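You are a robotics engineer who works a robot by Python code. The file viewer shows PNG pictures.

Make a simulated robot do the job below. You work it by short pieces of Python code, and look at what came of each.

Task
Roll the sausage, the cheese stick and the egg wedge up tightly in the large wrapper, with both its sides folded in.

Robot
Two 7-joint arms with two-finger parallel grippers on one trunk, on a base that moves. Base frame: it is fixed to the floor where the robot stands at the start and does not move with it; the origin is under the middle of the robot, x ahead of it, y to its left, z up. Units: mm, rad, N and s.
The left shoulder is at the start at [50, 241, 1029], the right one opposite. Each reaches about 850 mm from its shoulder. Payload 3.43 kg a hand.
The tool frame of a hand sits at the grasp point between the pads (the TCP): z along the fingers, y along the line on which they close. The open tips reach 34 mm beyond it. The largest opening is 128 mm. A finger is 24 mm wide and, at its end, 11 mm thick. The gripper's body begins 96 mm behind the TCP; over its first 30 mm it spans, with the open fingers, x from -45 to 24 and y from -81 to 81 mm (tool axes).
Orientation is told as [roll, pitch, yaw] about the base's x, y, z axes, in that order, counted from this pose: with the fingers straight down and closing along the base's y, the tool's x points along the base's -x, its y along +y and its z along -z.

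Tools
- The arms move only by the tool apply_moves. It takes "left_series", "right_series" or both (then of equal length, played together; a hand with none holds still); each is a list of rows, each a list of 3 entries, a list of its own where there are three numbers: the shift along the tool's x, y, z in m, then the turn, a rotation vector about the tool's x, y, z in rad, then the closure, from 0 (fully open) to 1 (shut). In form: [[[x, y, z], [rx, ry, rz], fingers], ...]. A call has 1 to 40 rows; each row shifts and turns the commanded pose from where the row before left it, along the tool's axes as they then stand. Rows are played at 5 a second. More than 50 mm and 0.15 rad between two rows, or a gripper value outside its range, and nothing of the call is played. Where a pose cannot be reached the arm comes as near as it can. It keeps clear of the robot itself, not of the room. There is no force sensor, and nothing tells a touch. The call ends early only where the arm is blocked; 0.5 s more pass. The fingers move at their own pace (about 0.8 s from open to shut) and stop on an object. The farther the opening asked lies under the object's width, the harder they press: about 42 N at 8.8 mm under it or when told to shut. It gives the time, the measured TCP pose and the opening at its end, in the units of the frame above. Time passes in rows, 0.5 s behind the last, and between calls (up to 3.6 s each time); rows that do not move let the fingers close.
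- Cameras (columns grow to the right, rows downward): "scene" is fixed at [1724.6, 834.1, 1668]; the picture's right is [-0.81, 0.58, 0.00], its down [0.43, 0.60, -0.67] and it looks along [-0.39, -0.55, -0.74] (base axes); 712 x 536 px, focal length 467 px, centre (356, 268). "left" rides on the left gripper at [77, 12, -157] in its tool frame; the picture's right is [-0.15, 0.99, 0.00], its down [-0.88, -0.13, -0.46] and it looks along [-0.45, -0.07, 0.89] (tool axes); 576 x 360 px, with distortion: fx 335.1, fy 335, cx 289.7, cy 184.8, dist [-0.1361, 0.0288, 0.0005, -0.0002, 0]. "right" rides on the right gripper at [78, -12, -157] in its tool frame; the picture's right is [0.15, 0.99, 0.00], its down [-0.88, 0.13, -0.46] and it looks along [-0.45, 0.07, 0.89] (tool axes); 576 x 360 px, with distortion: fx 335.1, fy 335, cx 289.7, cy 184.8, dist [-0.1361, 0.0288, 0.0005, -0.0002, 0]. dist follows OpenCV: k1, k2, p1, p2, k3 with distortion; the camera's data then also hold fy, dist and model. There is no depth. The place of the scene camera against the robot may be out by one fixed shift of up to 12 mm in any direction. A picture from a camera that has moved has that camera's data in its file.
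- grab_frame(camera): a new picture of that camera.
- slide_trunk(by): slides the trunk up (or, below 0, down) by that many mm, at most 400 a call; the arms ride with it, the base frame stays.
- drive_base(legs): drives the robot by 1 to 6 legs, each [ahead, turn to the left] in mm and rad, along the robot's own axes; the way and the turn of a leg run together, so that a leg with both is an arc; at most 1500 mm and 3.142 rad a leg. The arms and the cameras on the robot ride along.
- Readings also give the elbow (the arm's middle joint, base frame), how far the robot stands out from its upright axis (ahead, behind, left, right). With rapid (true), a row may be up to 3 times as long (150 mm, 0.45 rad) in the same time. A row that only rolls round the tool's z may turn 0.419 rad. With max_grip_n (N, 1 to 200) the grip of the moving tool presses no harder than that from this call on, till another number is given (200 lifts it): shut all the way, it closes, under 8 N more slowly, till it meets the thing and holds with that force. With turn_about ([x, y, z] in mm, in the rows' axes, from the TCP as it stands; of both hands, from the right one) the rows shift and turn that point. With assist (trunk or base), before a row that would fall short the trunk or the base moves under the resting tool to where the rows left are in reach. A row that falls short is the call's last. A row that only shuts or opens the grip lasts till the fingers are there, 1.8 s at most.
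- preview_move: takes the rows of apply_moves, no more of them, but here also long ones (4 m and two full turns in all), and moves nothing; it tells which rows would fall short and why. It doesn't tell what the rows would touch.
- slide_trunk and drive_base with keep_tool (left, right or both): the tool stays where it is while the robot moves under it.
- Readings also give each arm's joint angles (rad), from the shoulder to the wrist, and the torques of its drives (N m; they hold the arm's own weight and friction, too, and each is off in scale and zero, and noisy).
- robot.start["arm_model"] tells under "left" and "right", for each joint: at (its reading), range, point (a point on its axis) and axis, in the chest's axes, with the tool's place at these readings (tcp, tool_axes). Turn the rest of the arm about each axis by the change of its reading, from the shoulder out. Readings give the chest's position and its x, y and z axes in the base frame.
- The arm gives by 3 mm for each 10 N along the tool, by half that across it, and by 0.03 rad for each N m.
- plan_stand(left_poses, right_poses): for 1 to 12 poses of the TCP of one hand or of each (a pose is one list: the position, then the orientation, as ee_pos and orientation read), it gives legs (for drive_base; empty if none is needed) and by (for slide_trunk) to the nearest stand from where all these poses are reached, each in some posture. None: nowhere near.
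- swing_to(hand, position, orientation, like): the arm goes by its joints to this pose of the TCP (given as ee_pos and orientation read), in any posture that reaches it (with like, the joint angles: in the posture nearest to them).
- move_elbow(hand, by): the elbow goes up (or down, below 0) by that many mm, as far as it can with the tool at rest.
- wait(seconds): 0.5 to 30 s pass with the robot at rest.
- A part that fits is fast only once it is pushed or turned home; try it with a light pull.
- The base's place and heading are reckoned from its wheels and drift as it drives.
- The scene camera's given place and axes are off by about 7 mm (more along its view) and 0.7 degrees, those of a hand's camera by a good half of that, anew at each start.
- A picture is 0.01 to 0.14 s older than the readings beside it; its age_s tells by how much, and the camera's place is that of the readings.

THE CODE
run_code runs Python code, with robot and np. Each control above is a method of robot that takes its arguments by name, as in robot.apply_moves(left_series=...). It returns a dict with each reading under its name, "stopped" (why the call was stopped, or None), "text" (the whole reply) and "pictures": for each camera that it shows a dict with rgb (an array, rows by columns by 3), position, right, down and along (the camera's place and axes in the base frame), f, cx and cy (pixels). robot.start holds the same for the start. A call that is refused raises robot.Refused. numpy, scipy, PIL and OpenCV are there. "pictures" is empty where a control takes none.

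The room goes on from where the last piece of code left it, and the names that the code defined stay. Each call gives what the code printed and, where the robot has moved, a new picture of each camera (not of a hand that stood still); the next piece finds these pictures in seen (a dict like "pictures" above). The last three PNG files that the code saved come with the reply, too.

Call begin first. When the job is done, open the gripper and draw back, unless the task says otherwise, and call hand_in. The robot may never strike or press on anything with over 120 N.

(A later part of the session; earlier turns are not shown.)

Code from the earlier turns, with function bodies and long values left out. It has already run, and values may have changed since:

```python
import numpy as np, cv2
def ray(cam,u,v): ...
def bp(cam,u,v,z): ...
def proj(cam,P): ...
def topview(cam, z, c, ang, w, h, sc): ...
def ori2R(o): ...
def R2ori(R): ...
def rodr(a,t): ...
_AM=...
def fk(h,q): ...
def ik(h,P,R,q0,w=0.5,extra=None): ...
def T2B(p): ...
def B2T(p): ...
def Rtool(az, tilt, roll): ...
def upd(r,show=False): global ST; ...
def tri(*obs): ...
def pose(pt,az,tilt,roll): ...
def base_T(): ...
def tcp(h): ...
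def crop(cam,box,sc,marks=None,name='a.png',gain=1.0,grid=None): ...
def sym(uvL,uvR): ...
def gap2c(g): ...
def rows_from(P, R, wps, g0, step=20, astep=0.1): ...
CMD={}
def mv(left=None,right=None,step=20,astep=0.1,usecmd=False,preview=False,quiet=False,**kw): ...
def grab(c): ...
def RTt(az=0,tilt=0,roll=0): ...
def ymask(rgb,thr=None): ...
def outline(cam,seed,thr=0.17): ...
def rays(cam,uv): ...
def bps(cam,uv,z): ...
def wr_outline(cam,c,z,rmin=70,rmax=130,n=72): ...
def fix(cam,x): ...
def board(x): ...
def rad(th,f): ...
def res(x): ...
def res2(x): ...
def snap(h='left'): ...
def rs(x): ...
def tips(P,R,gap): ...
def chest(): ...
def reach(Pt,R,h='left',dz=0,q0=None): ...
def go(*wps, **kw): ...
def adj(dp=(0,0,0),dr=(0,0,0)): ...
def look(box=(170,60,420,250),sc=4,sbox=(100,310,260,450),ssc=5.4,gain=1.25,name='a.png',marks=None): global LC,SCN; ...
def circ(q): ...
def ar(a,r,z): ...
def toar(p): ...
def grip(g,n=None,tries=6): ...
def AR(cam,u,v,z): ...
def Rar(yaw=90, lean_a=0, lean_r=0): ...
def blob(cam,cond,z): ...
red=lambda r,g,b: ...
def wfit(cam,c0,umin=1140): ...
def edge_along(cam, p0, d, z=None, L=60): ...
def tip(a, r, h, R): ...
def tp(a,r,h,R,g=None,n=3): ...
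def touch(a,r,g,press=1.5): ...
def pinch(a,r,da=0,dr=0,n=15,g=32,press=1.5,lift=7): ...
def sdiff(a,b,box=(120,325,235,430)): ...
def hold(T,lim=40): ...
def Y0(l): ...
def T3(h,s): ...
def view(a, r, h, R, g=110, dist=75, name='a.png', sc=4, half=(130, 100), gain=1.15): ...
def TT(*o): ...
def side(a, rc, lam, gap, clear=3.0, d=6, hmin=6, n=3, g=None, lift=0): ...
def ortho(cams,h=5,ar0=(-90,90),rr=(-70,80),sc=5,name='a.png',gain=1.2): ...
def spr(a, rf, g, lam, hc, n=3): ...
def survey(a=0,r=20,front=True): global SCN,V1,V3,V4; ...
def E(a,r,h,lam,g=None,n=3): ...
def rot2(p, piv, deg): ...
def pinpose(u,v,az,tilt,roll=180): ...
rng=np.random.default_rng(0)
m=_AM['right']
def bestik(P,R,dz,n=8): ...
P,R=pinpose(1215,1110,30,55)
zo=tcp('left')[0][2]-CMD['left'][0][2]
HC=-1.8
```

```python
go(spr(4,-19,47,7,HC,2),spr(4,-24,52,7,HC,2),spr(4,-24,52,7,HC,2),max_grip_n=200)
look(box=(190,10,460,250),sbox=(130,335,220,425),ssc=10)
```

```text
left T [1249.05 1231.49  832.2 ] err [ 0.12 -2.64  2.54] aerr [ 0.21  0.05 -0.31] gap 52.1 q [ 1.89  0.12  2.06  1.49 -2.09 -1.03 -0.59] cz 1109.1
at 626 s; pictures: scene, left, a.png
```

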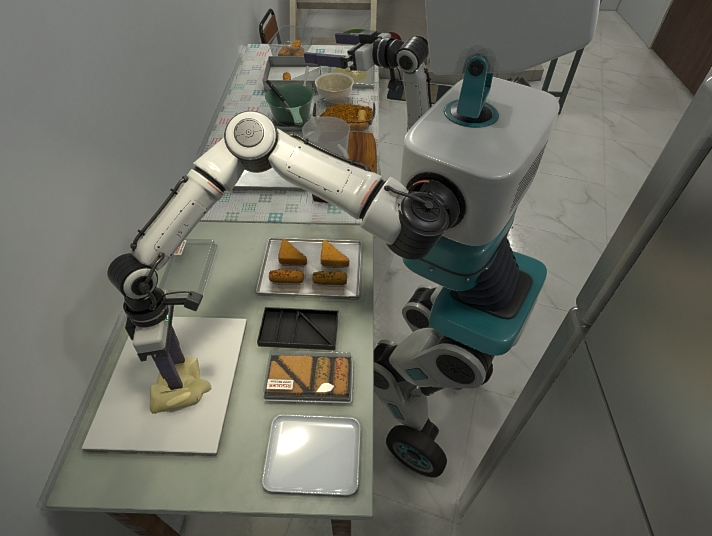

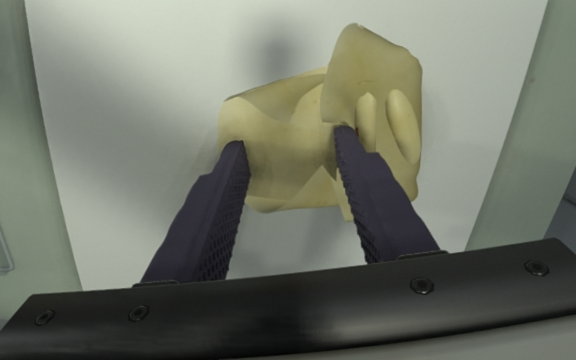

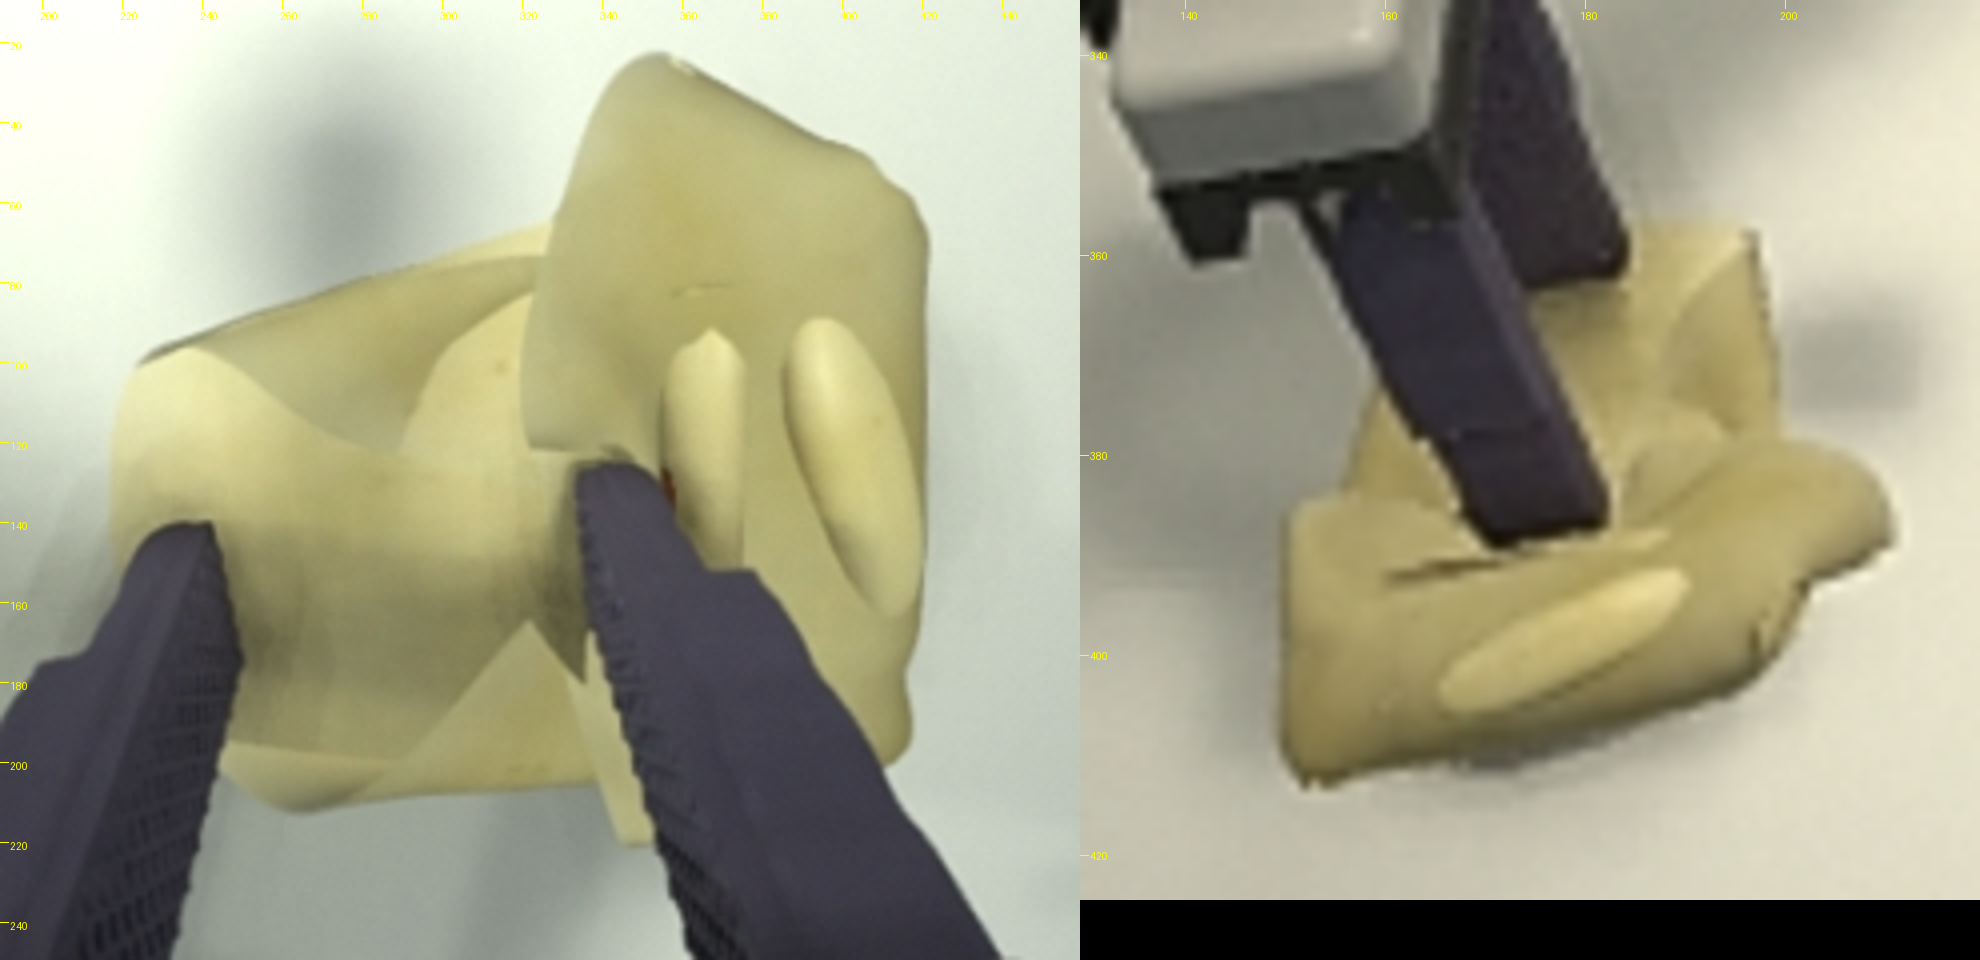

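```python
print('egg near',T3((394,89),(189.5,392)),'egg far',T3((412,162),(167,405)))
go(spr(4,-28,56,6.8,HC,2),spr(4,-32,60,6.5,HC,2),spr(4,-32,60,6.5,HC,2),max_grip_n=200)
look(box=(190,10,460,250),sbox=(130,335,220,425),ssc=10)
```

```text
egg near (array([-27.4,  61.4,  24.5]), [0.9, 0.9]) egg far (array([17.9, 75.1, 17. ]), [1.1, 1.1])
left T [1248.27 1227.88  830.8 ] err [-1.43 -2.63  0.98] aerr [ 0.02  0.06 -0.25] gap 59.7 q [ 1.89  0.12  2.07  1.48 -2.08 -1.03 -0.59] cz 1109.2
at 628 s; pictures: scene, left, a.png
```

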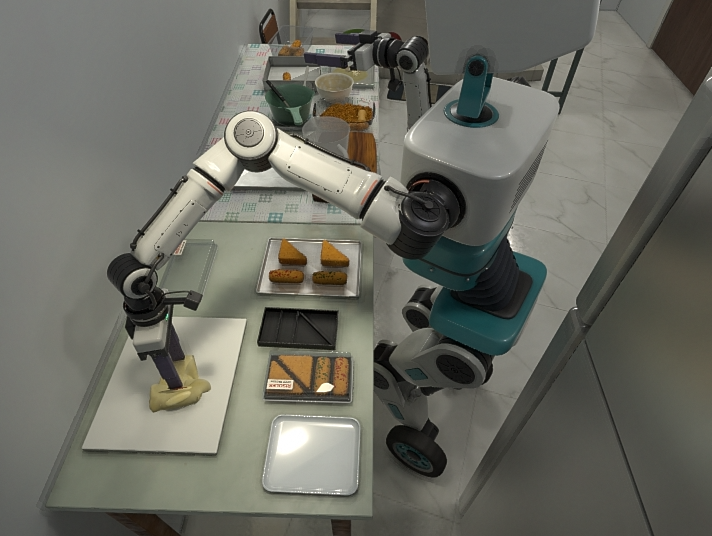

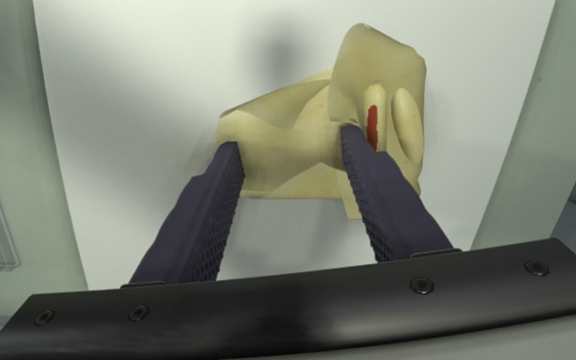

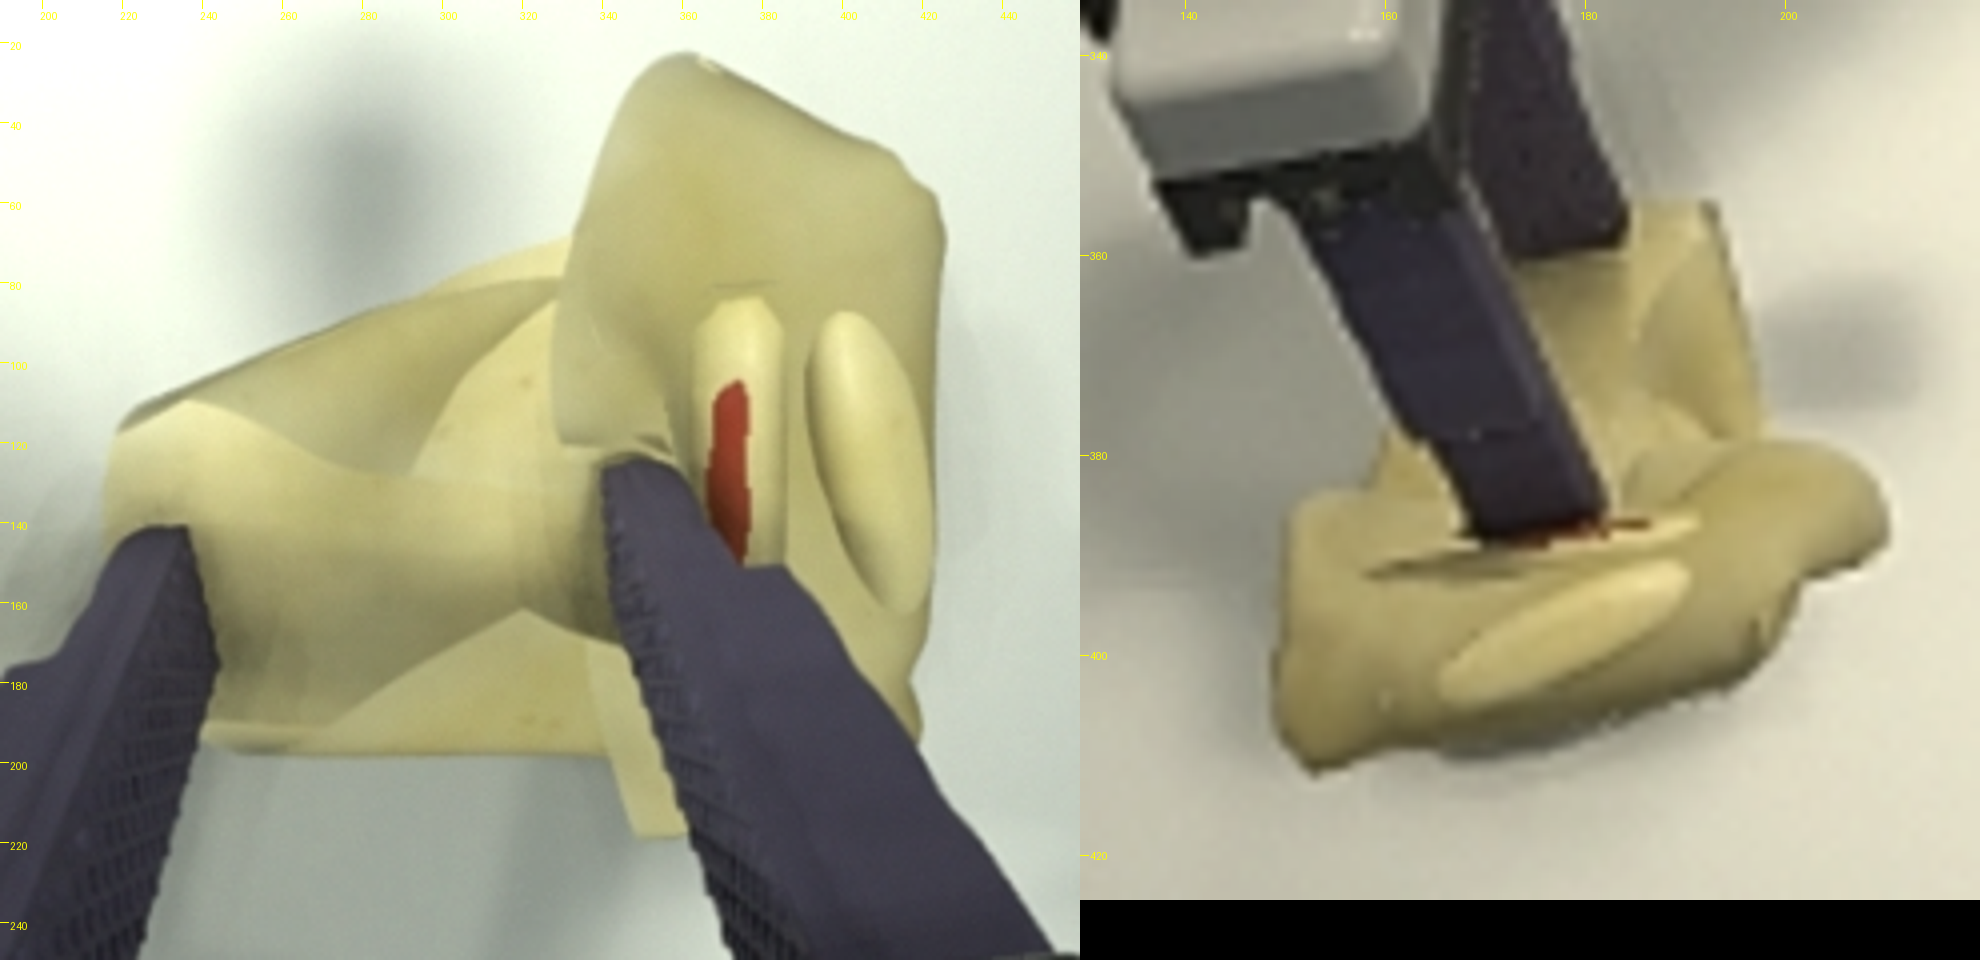

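```python
go(spr(4,-32,60,10,HC,3),spr(4,-32,60,13,HC,3))
look(box=(190,10,460,250),sbox=(130,335,220,425),ssc=10,name='b.png')
go(spr(4,-32,60,13,6,2),spr(4,-34,60,12,40,3),quiet=True)
go(tp(0,10,90,Rar(90,0,0),110,3),quiet=True,astep=0.14)
V3=view(0,30,10,Rar(90,0,0),dist=55,name=None)
V4=view(0,30,10,Rar(90,0,35),dist=70,name=None)
ortho([V3],rr=(-50,110),name='a.png');crop(V4,(185,70,395,220),6,name='c.png',gain=1.2,grid=10)
```

```text
left T [1251.57 1223.86  836.1 ] err [ 0.94 -2.27  2.35] aerr [ 0.09 -0.1  -0.25] gap 59.4 q [ 1.83  0.03  2.02  1.48 -2.12 -1.03 -0.5 ] cz 1109.2
at 636 s; pictures: scene, left, b.png, a.png, c.png
```

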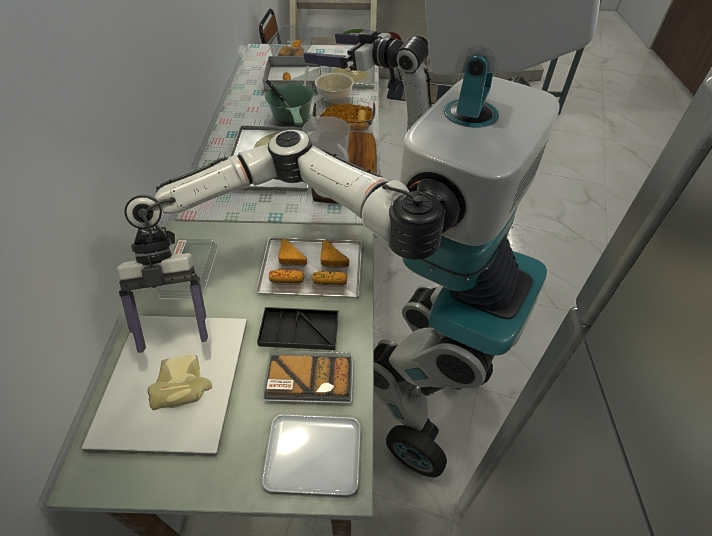

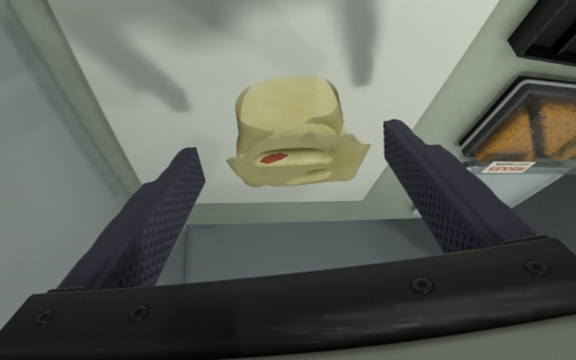

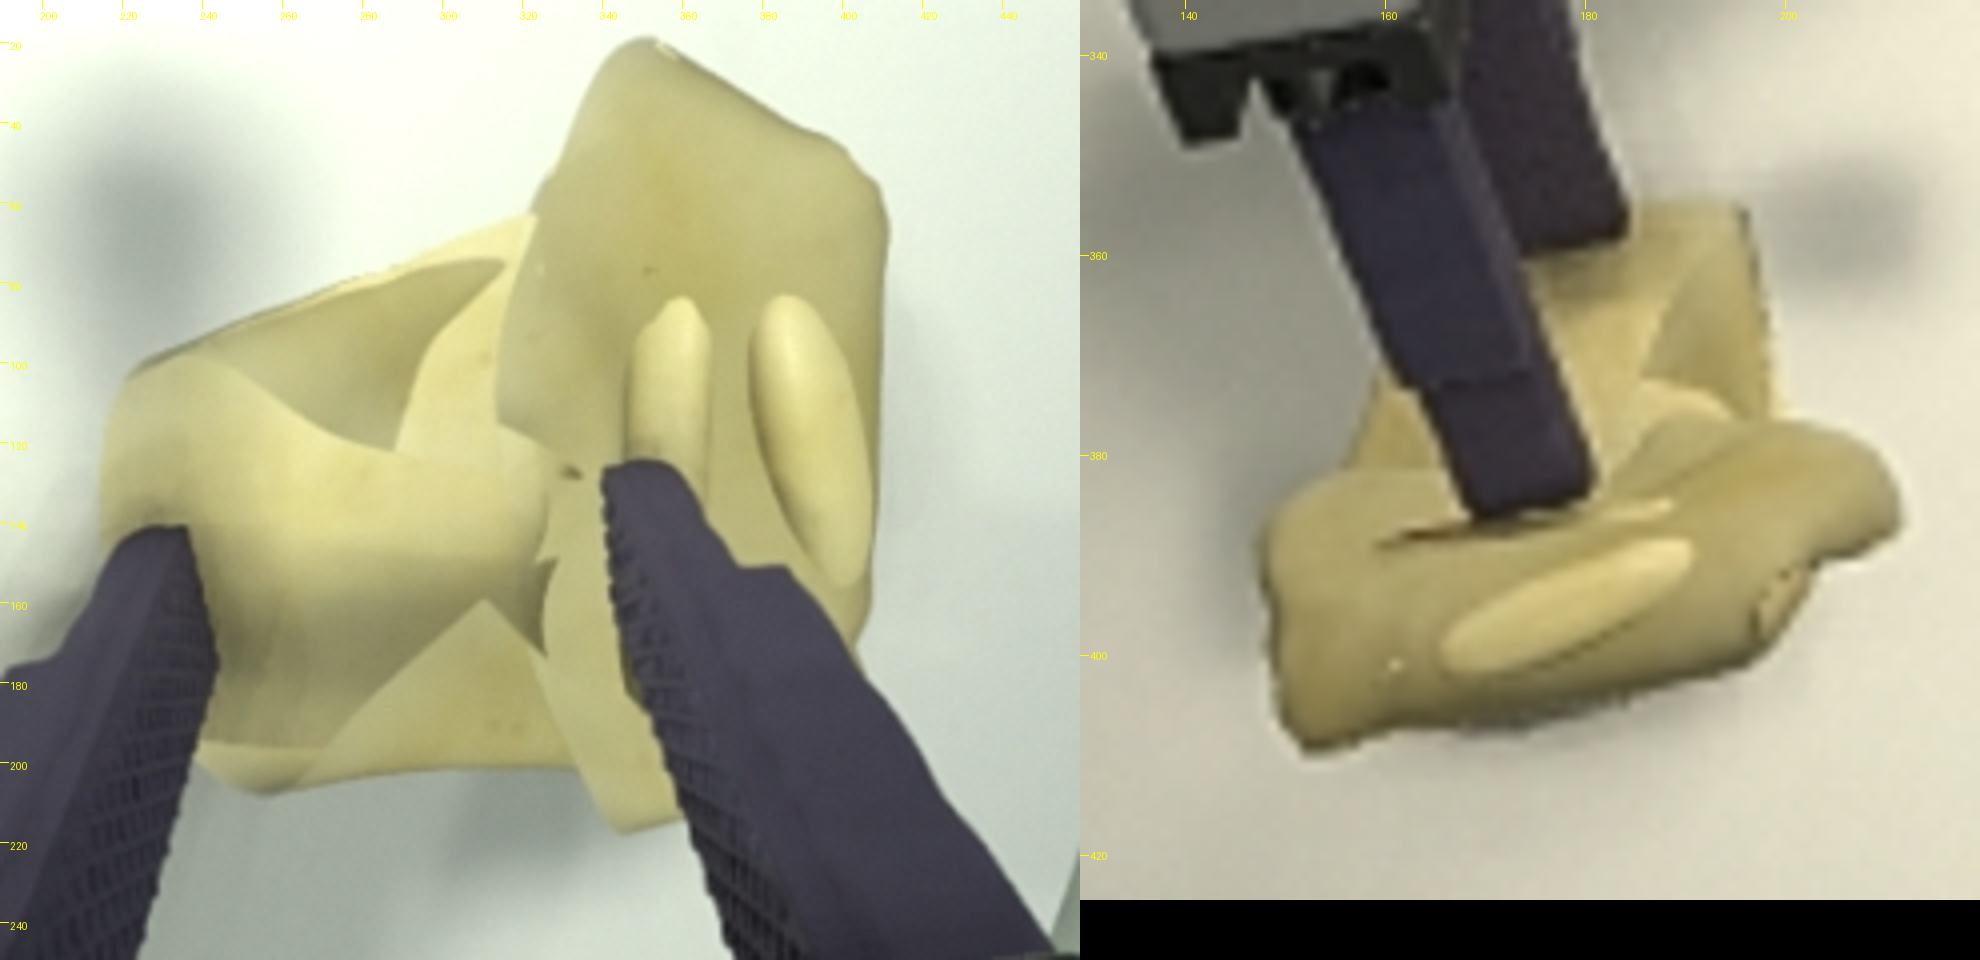

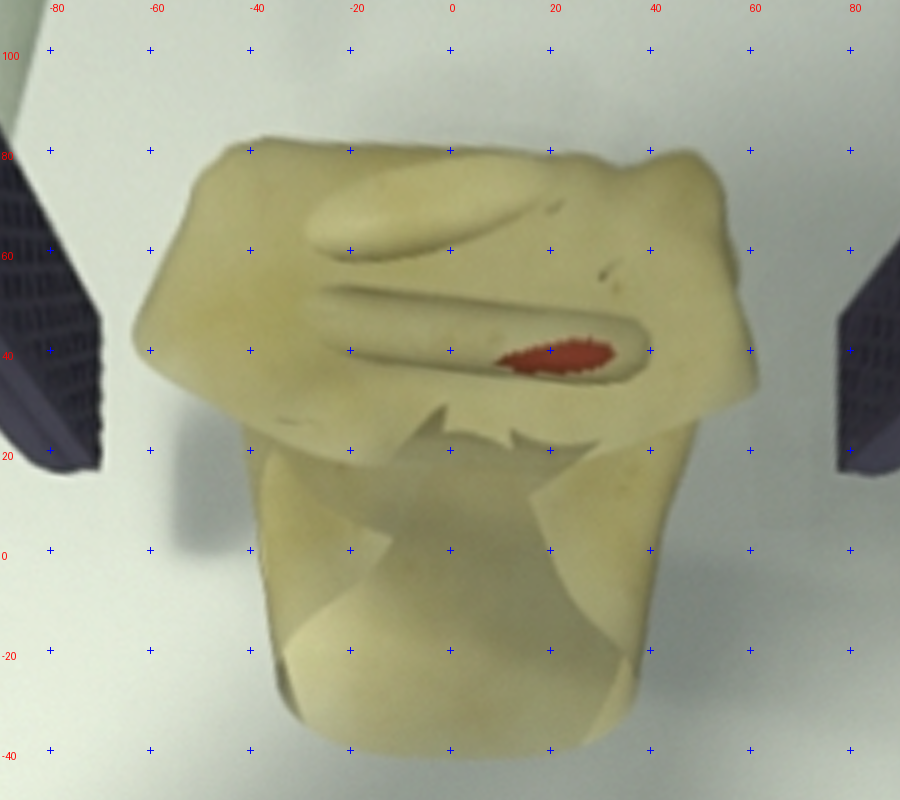

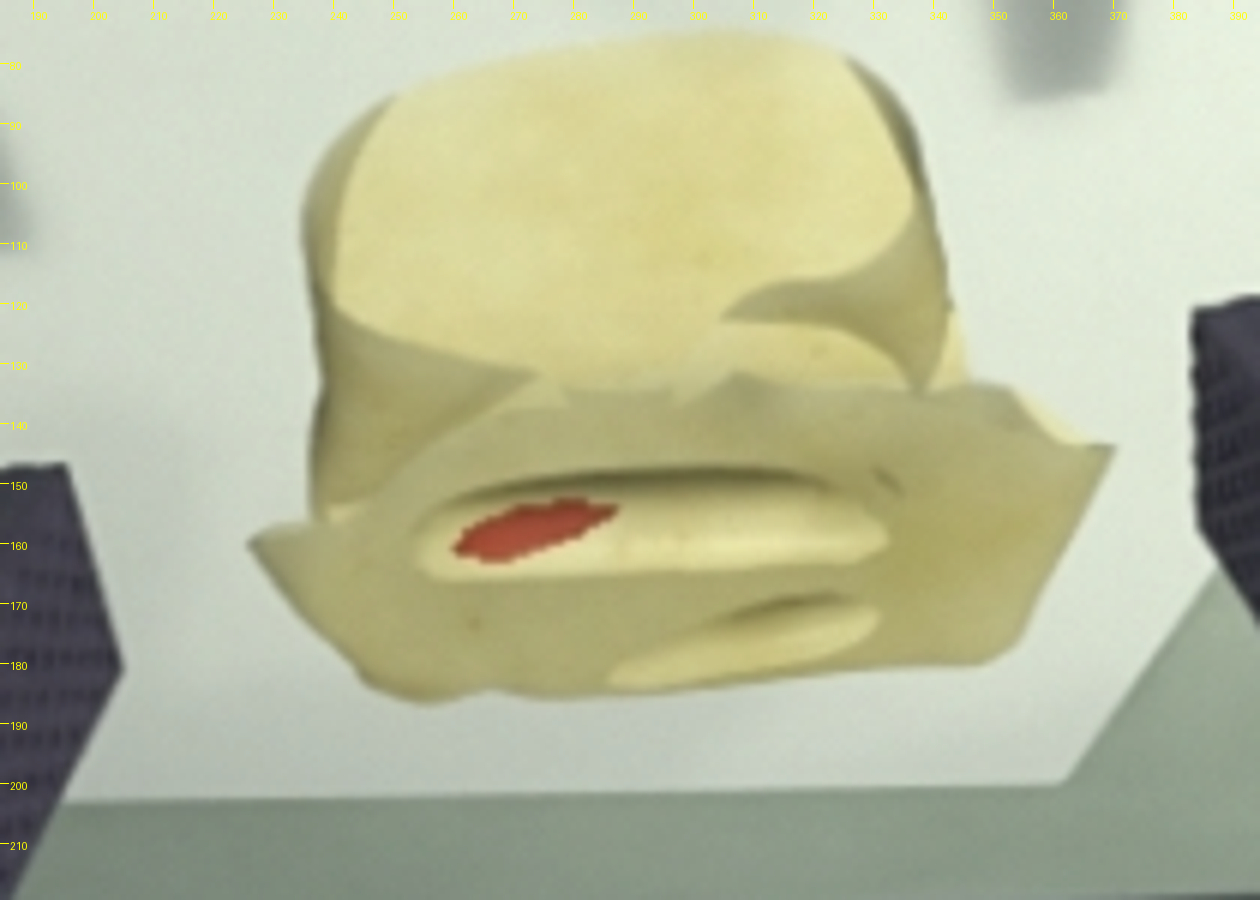

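```python
def Ec(a,r0,hc,lam,g=None,n=3):
    # end grip by the pad's lowest corner (r0,hc)
    s,c=np.sin(np.radians(lam)),np.cos(np.radians(lam))
    sg=np.sign(lam)
    return E(a,r0+sg*12*c,hc+12*abs(s),lam,g,n)
go(E(-1,30,80,0,128,3),quiet=True,max_grip_n=200)
go(E(-1,60,50,-58,128,3),quiet=True)
go(Ec(-1,55,14,-58,128),Ec(-1,41,5,-58,128))
look(box=(130,0,450,260),sc=3.5,sbox=(120,340,230,430),ssc=8)
```

```text
left T [1232.   1290.35  826.8 ] err [ 0.51 -1.77  0.41] aerr [0.05 0.1  0.07] gap 128.1 q [ 1.81  1.06  2.42  0.93 -1.85 -1.72  0.57] cz 1109.3
at 641 s; pictures: scene, left, a.png
```

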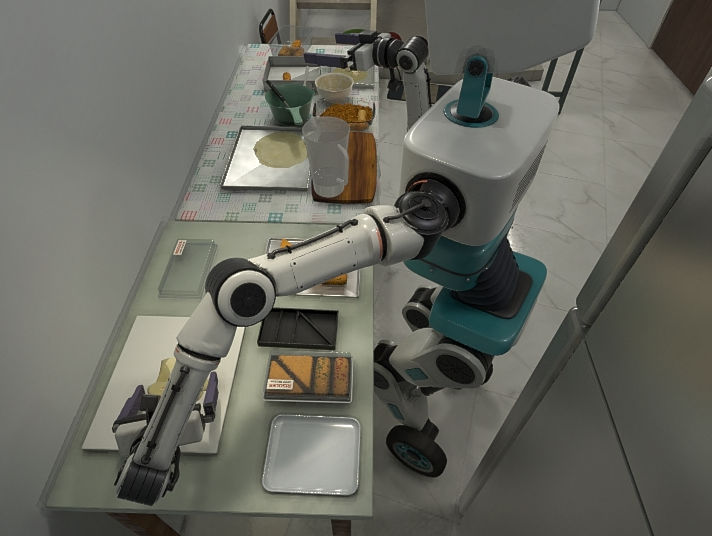

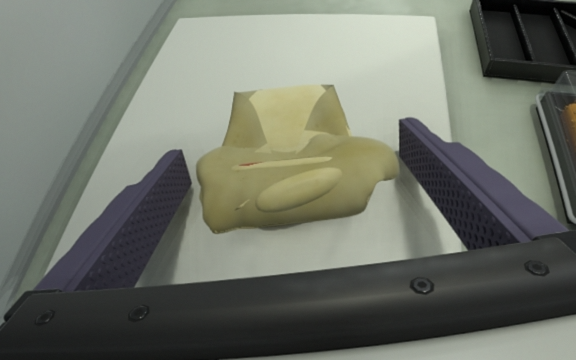

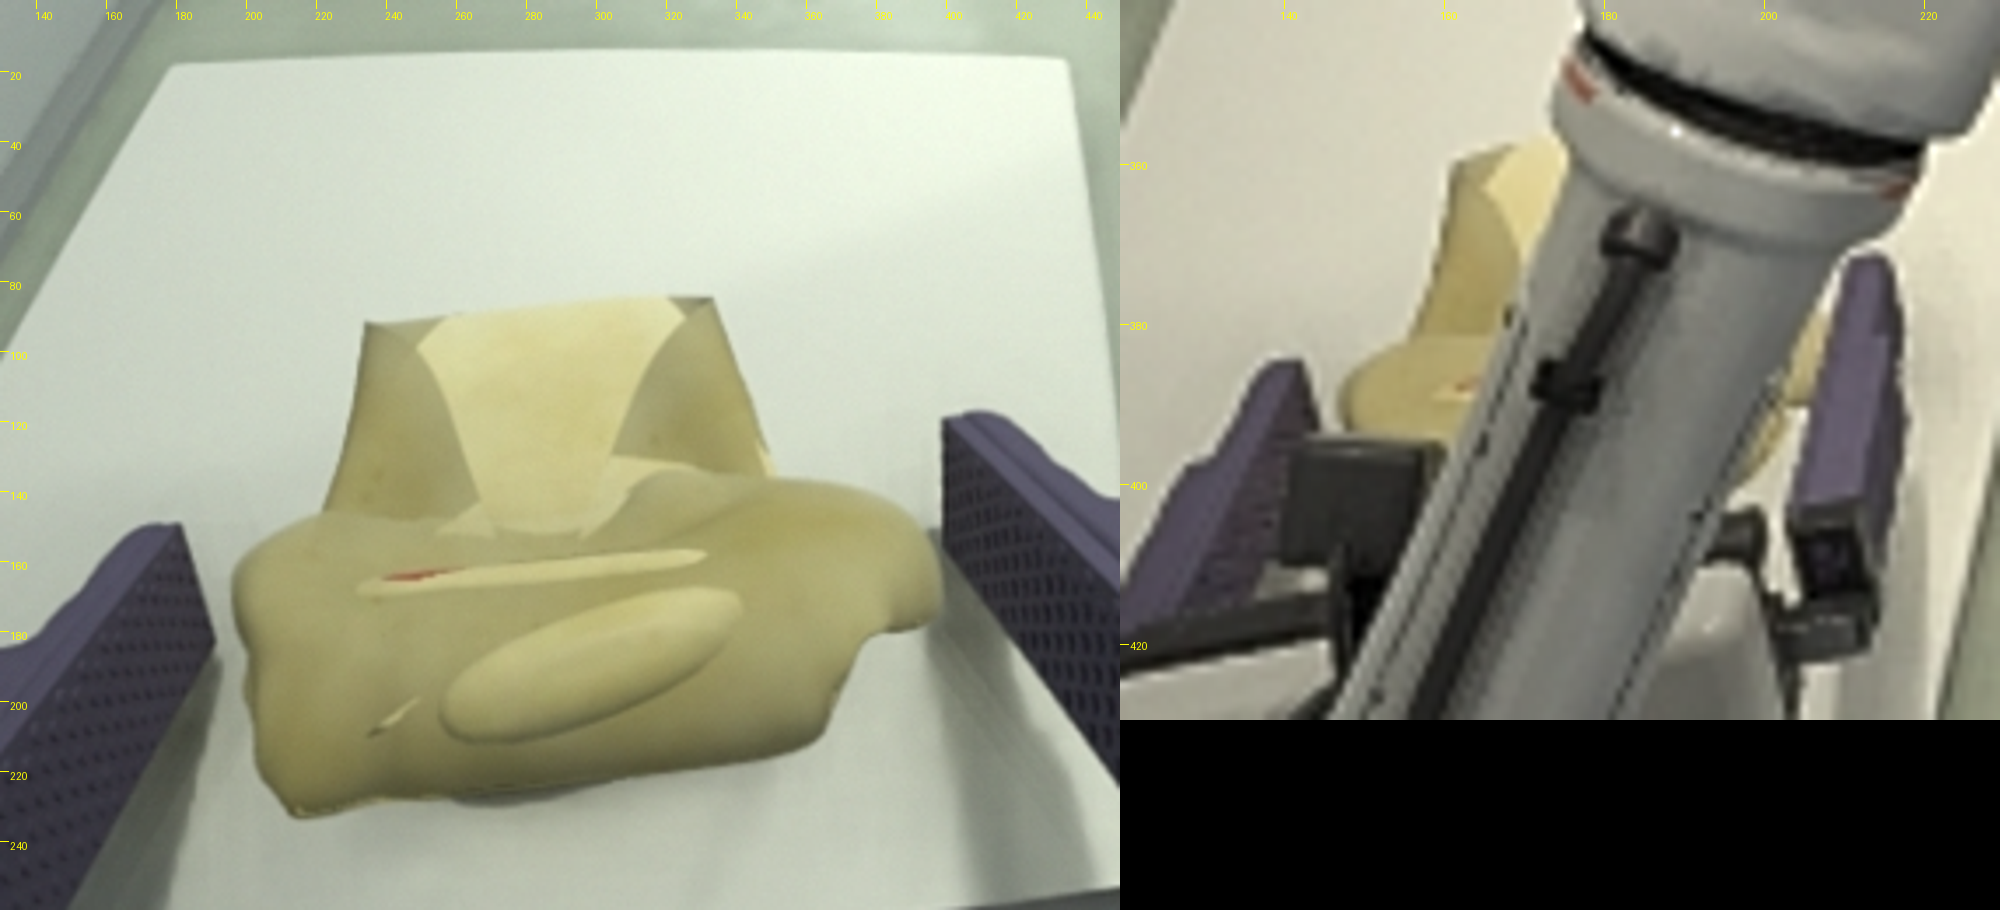

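```python
go(Ec(-1,40,1.8,-58,128,3),quiet=True)
go(Ec(0,40,1.8,-58,110,6),Ec(2,40,2.2,-58,92,6),(None,None,92,2),max_grip_n=4)
look(box=(130,0,450,260),sc=3.5,sbox=(120,340,230,430),ssc=8)
```

```text
left T [1232.39 1288.52  824.3 ] err [-2.24 -3.25  0.71] aerr [0.05 0.1  0.07] gap 92.0 q [ 1.78  1.07  2.45  0.91 -1.84 -1.72  0.58] cz 1109.3
at 646 s; pictures: scene, left, a.png
```

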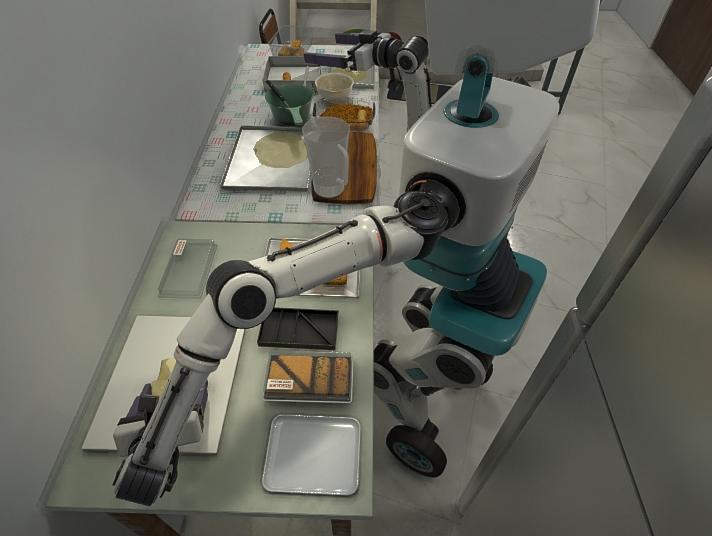

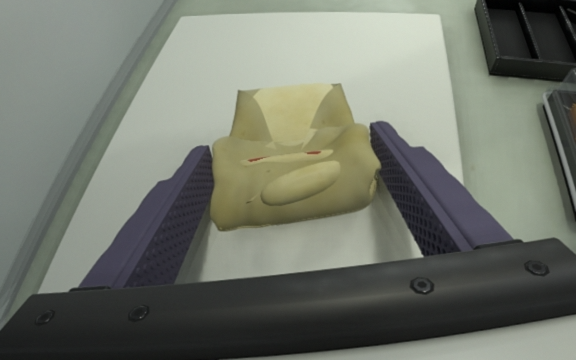

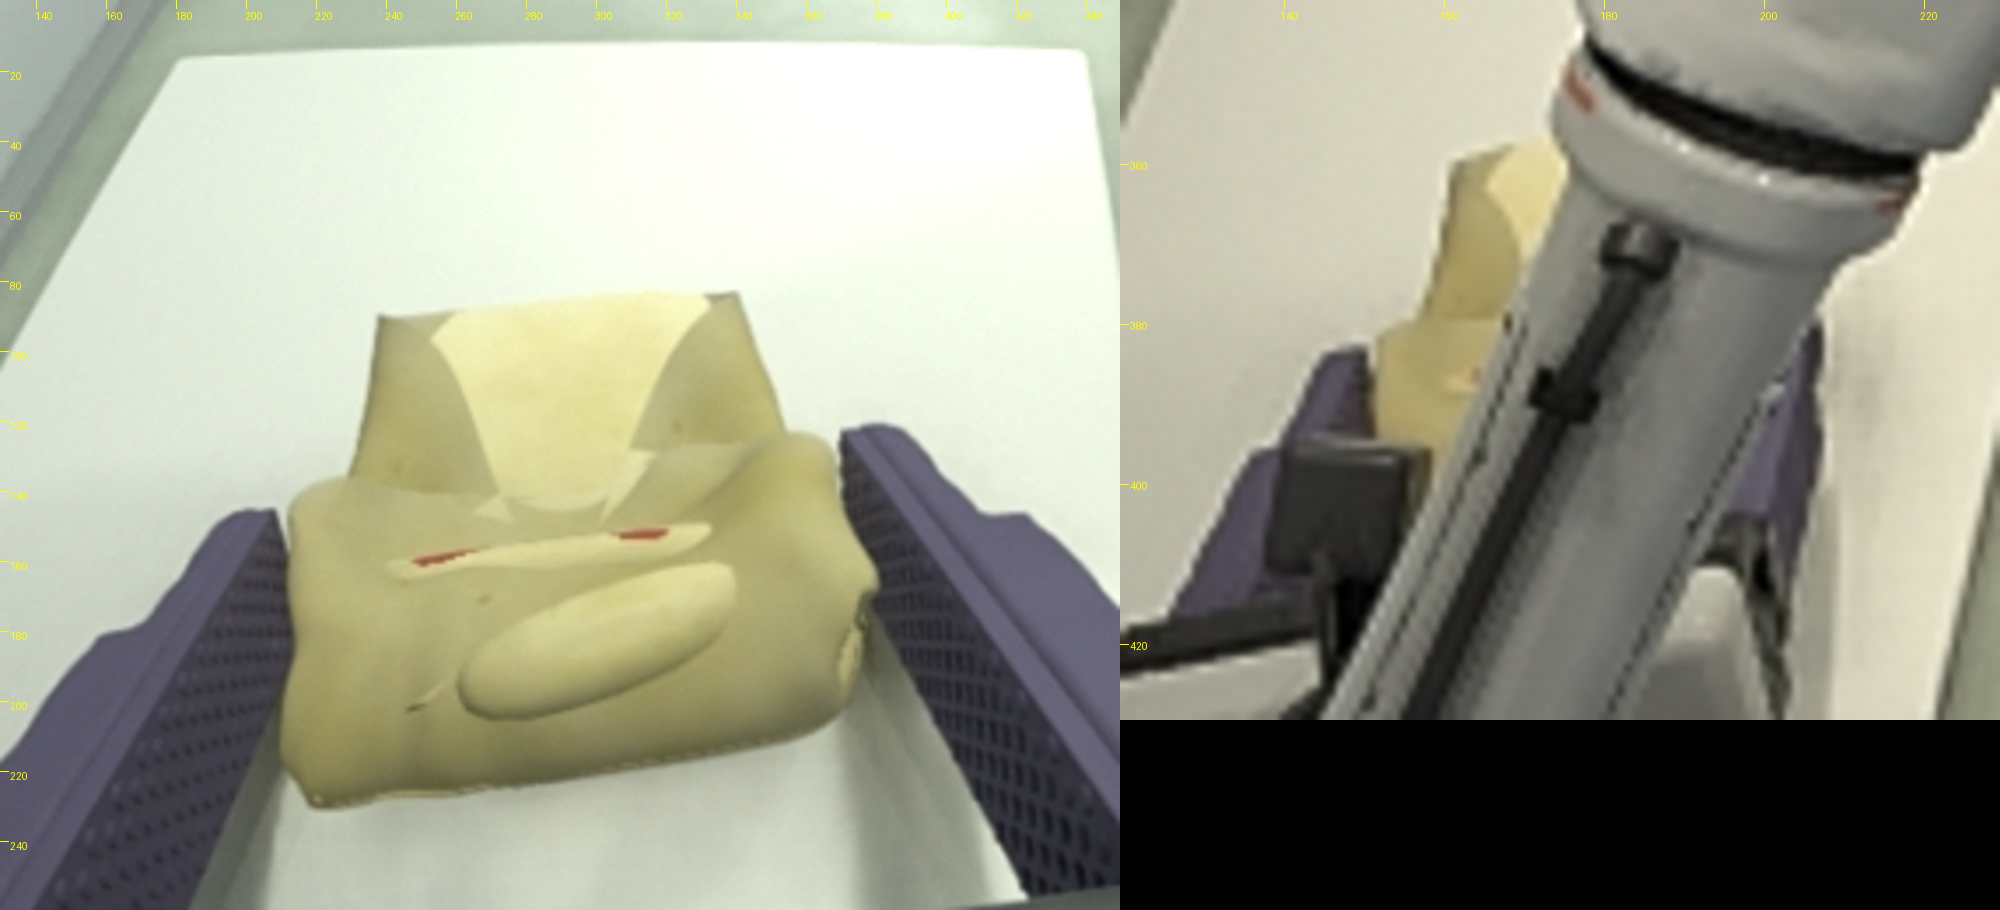

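```python
go(Ec(5,42,2.2,-58,78,6),Ec(5,42,2.2,-58,66,4),(None,None,66,2),max_grip_n=3.5)
look(box=(130,0,450,260),sc=3.5,sbox=(120,340,230,430),ssc=8)
P,R=tcp('left');print(toar(B2T(P+34*R[:,2]))-[0,0,793.2])
```

```text
left T [1236.44 1290.96  825.3 ] err [-0.71 -3.39  1.71] aerr [ 0.17  0.1  -0.17] gap 76.0 q [ 1.77  1.07  2.45  0.89 -1.84 -1.73  0.59] cz 1109.3
[ 3.49 32.53 13.99]
at 657 s; pictures: scene, left, a.png
```

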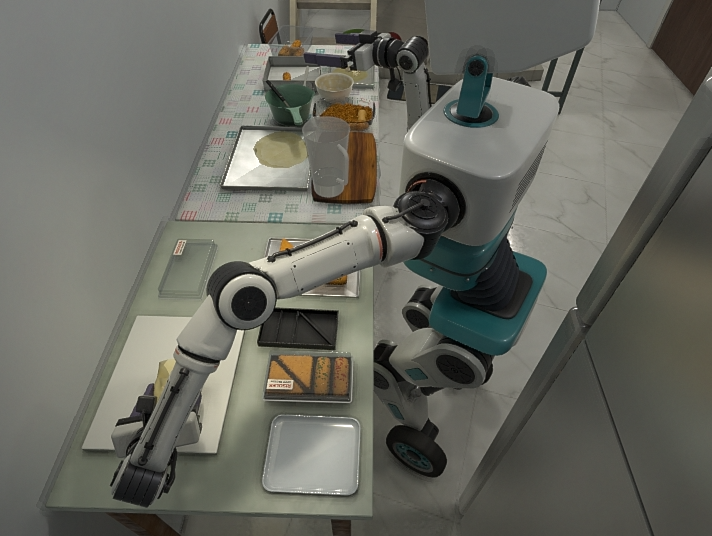

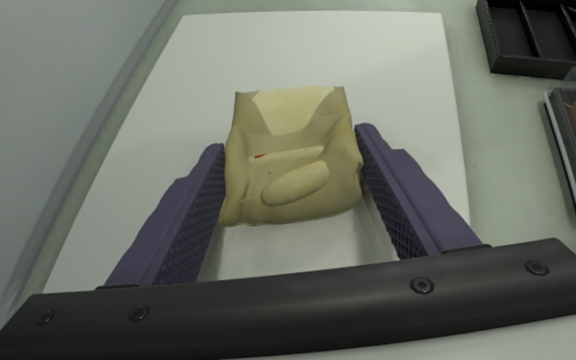

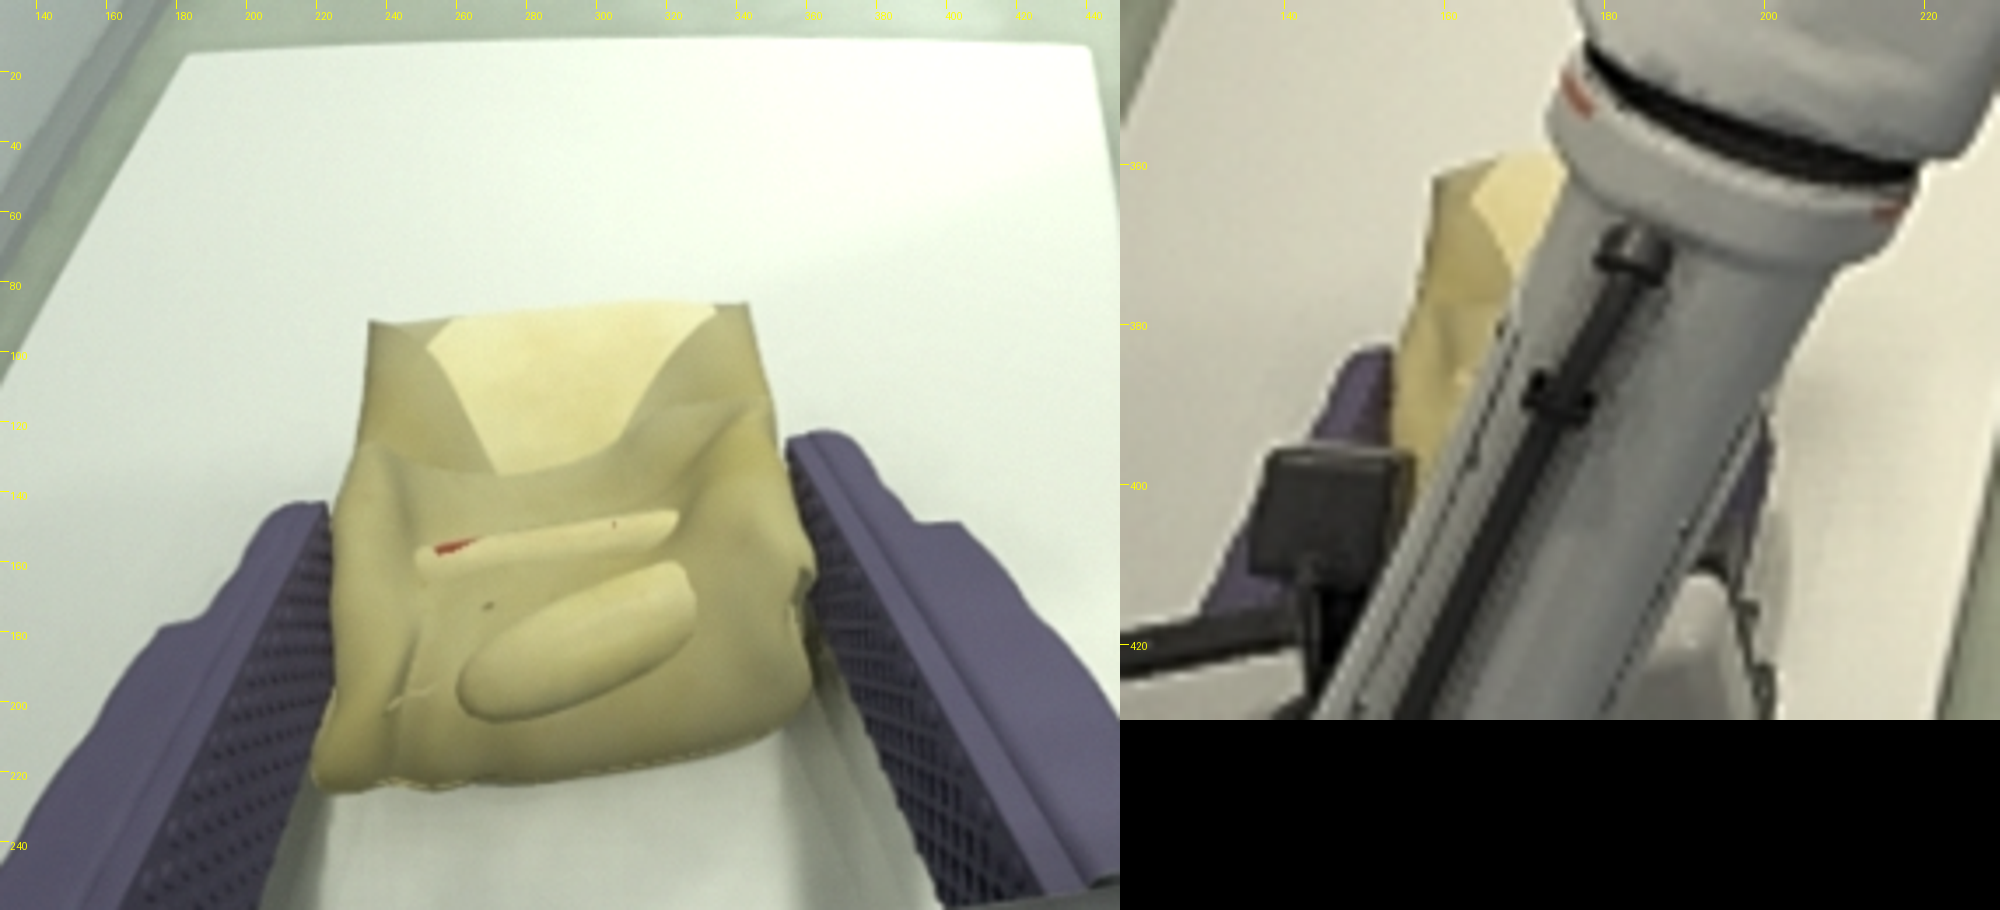

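```python
def Es(a,S,lam,d,e,g=None,n=2,off=(2,-0.5)):
    s,c=np.sin(np.radians(lam)),np.cos(np.radians(lam))
    return E(a,S[0]+d*s-e*c+off[0],S[1]-d*c-e*s+off[1],lam,g,n)
go(Es(4.5,(40,10),-46,4.8,8.3,off=(2.6,-1)),Es(4,(38.5,10.5),-34,4.8,8.3),Es(4,(37,10.5),-22,4.8,8.3),Es(4,(35.5,10.5),-10,4.8,8.3),Es(4,(34,10.5),2,4.8,8.3),max_grip_n=3.5)
look(box=(130,0,450,260),sc=3.5,sbox=(120,340,230,430),ssc=8)
```

```text
left T [1243.36 1254.54  834.4 ] err [-0.67 -2.64  2.31] aerr [ 0.15  0.15 -0.3 ] gap 75.6 q [ 1.84  0.18  1.97  1.49 -1.93 -1.15  0.82] cz 1107.8
at 660 s; pictures: scene, left, a.png
```

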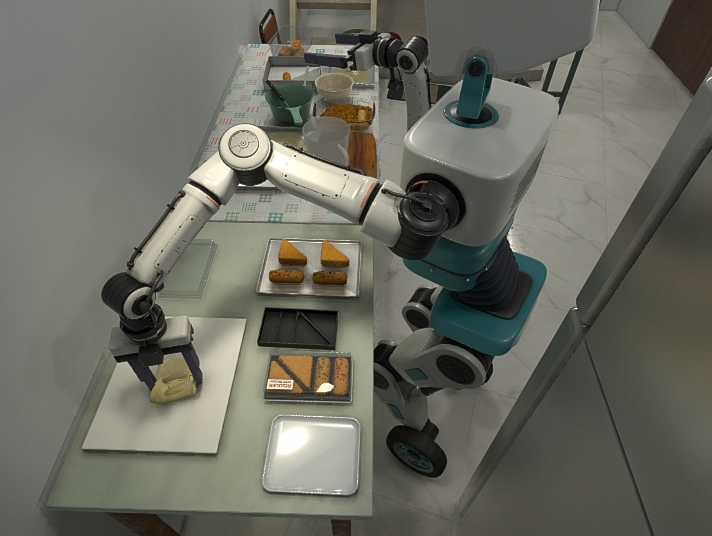

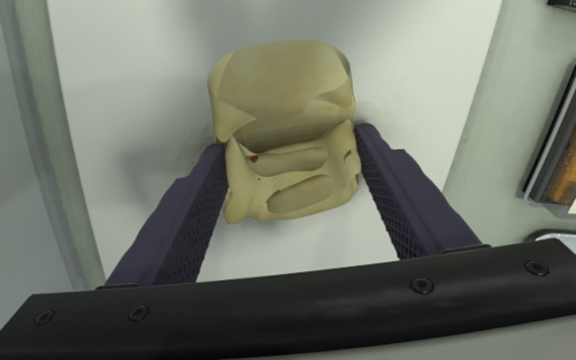

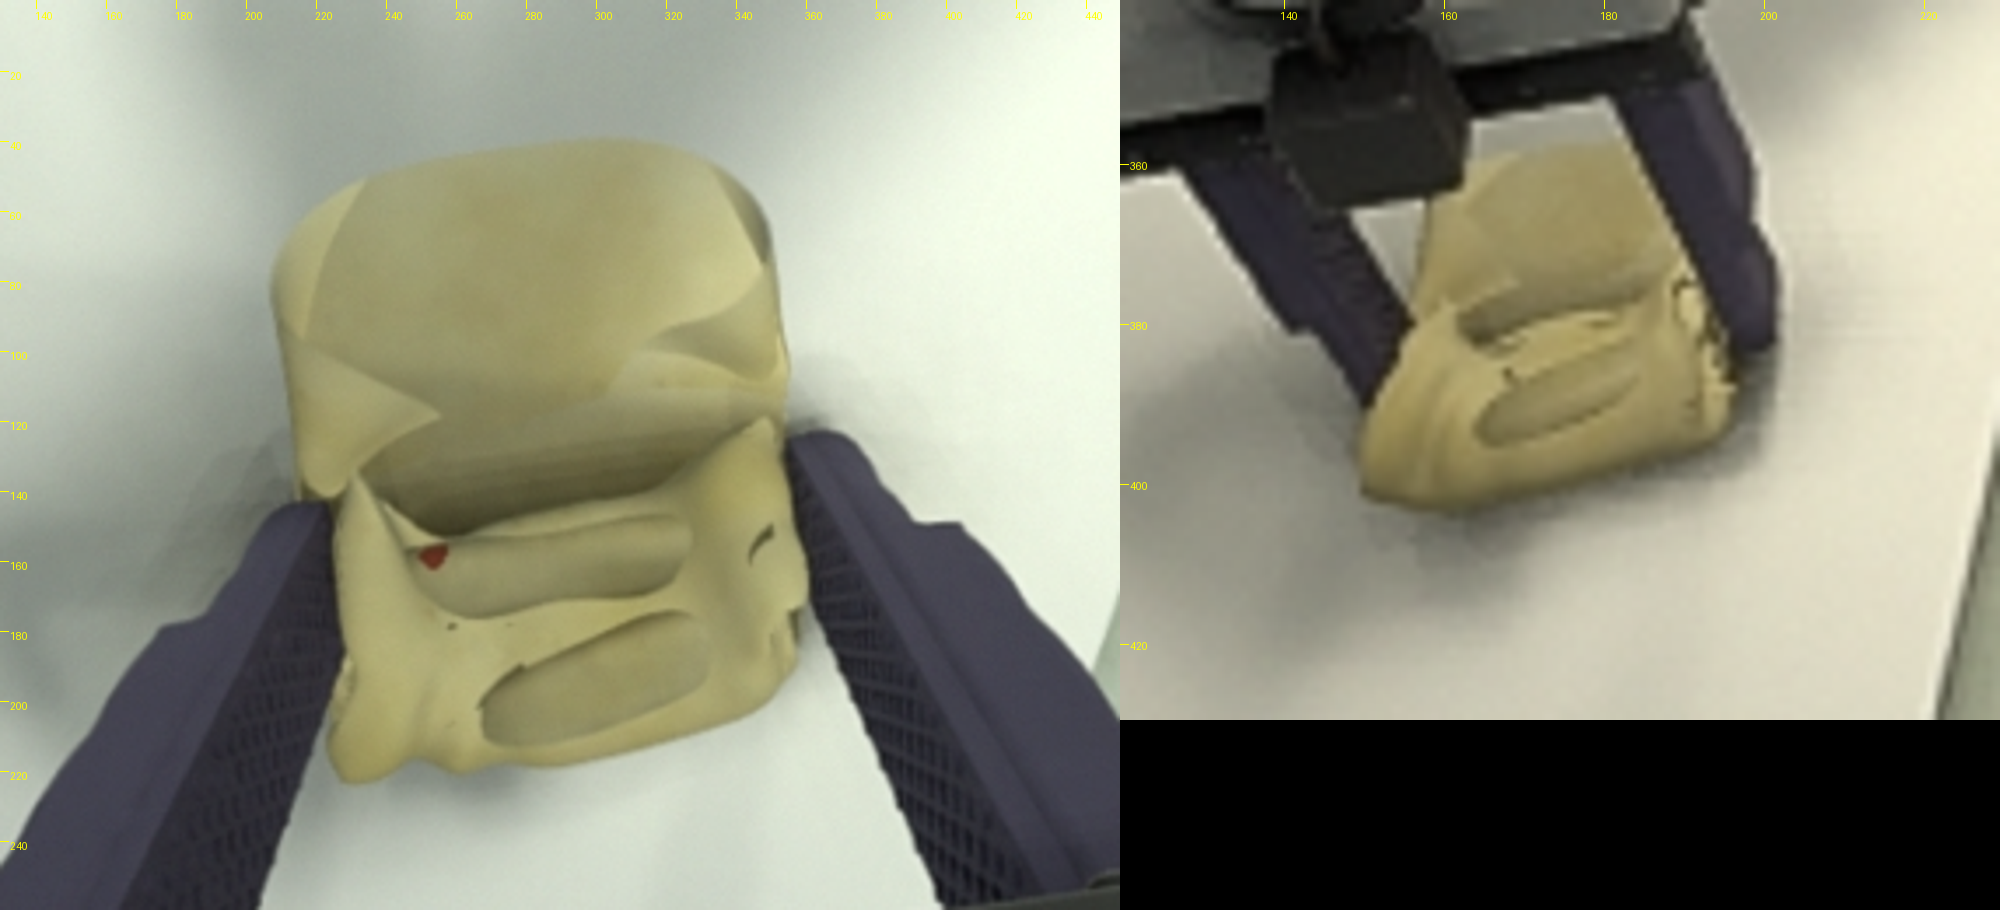

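```python
go(Es(4,(32.5,12),14,4.8,8.3,off=(2,-1)),Es(4,(31,15.5),26,4.8,8.3,off=(2,-1)),Es(4,(29.5,18.3),38,4.8,8.3,off=(2,-1)),max_grip_n=3.5)
look(box=(130,0,450,260),sc=3.5,sbox=(120,335,230,425),ssc=8)
print(B2T(LC['position']))
```

```text
left T [1247.07 1235.26  829.6 ] err [-1.06 -2.65  1.2 ] aerr [ 0.26  0.1  -0.21] gap 75.6 q [ 1.49 -0.15  1.76  1.35 -2.2  -1.14  1.36] cz 1108.9
[1269.67 1086.09  902.2 ]
at 662 s; pictures: scene, left, a.png
```

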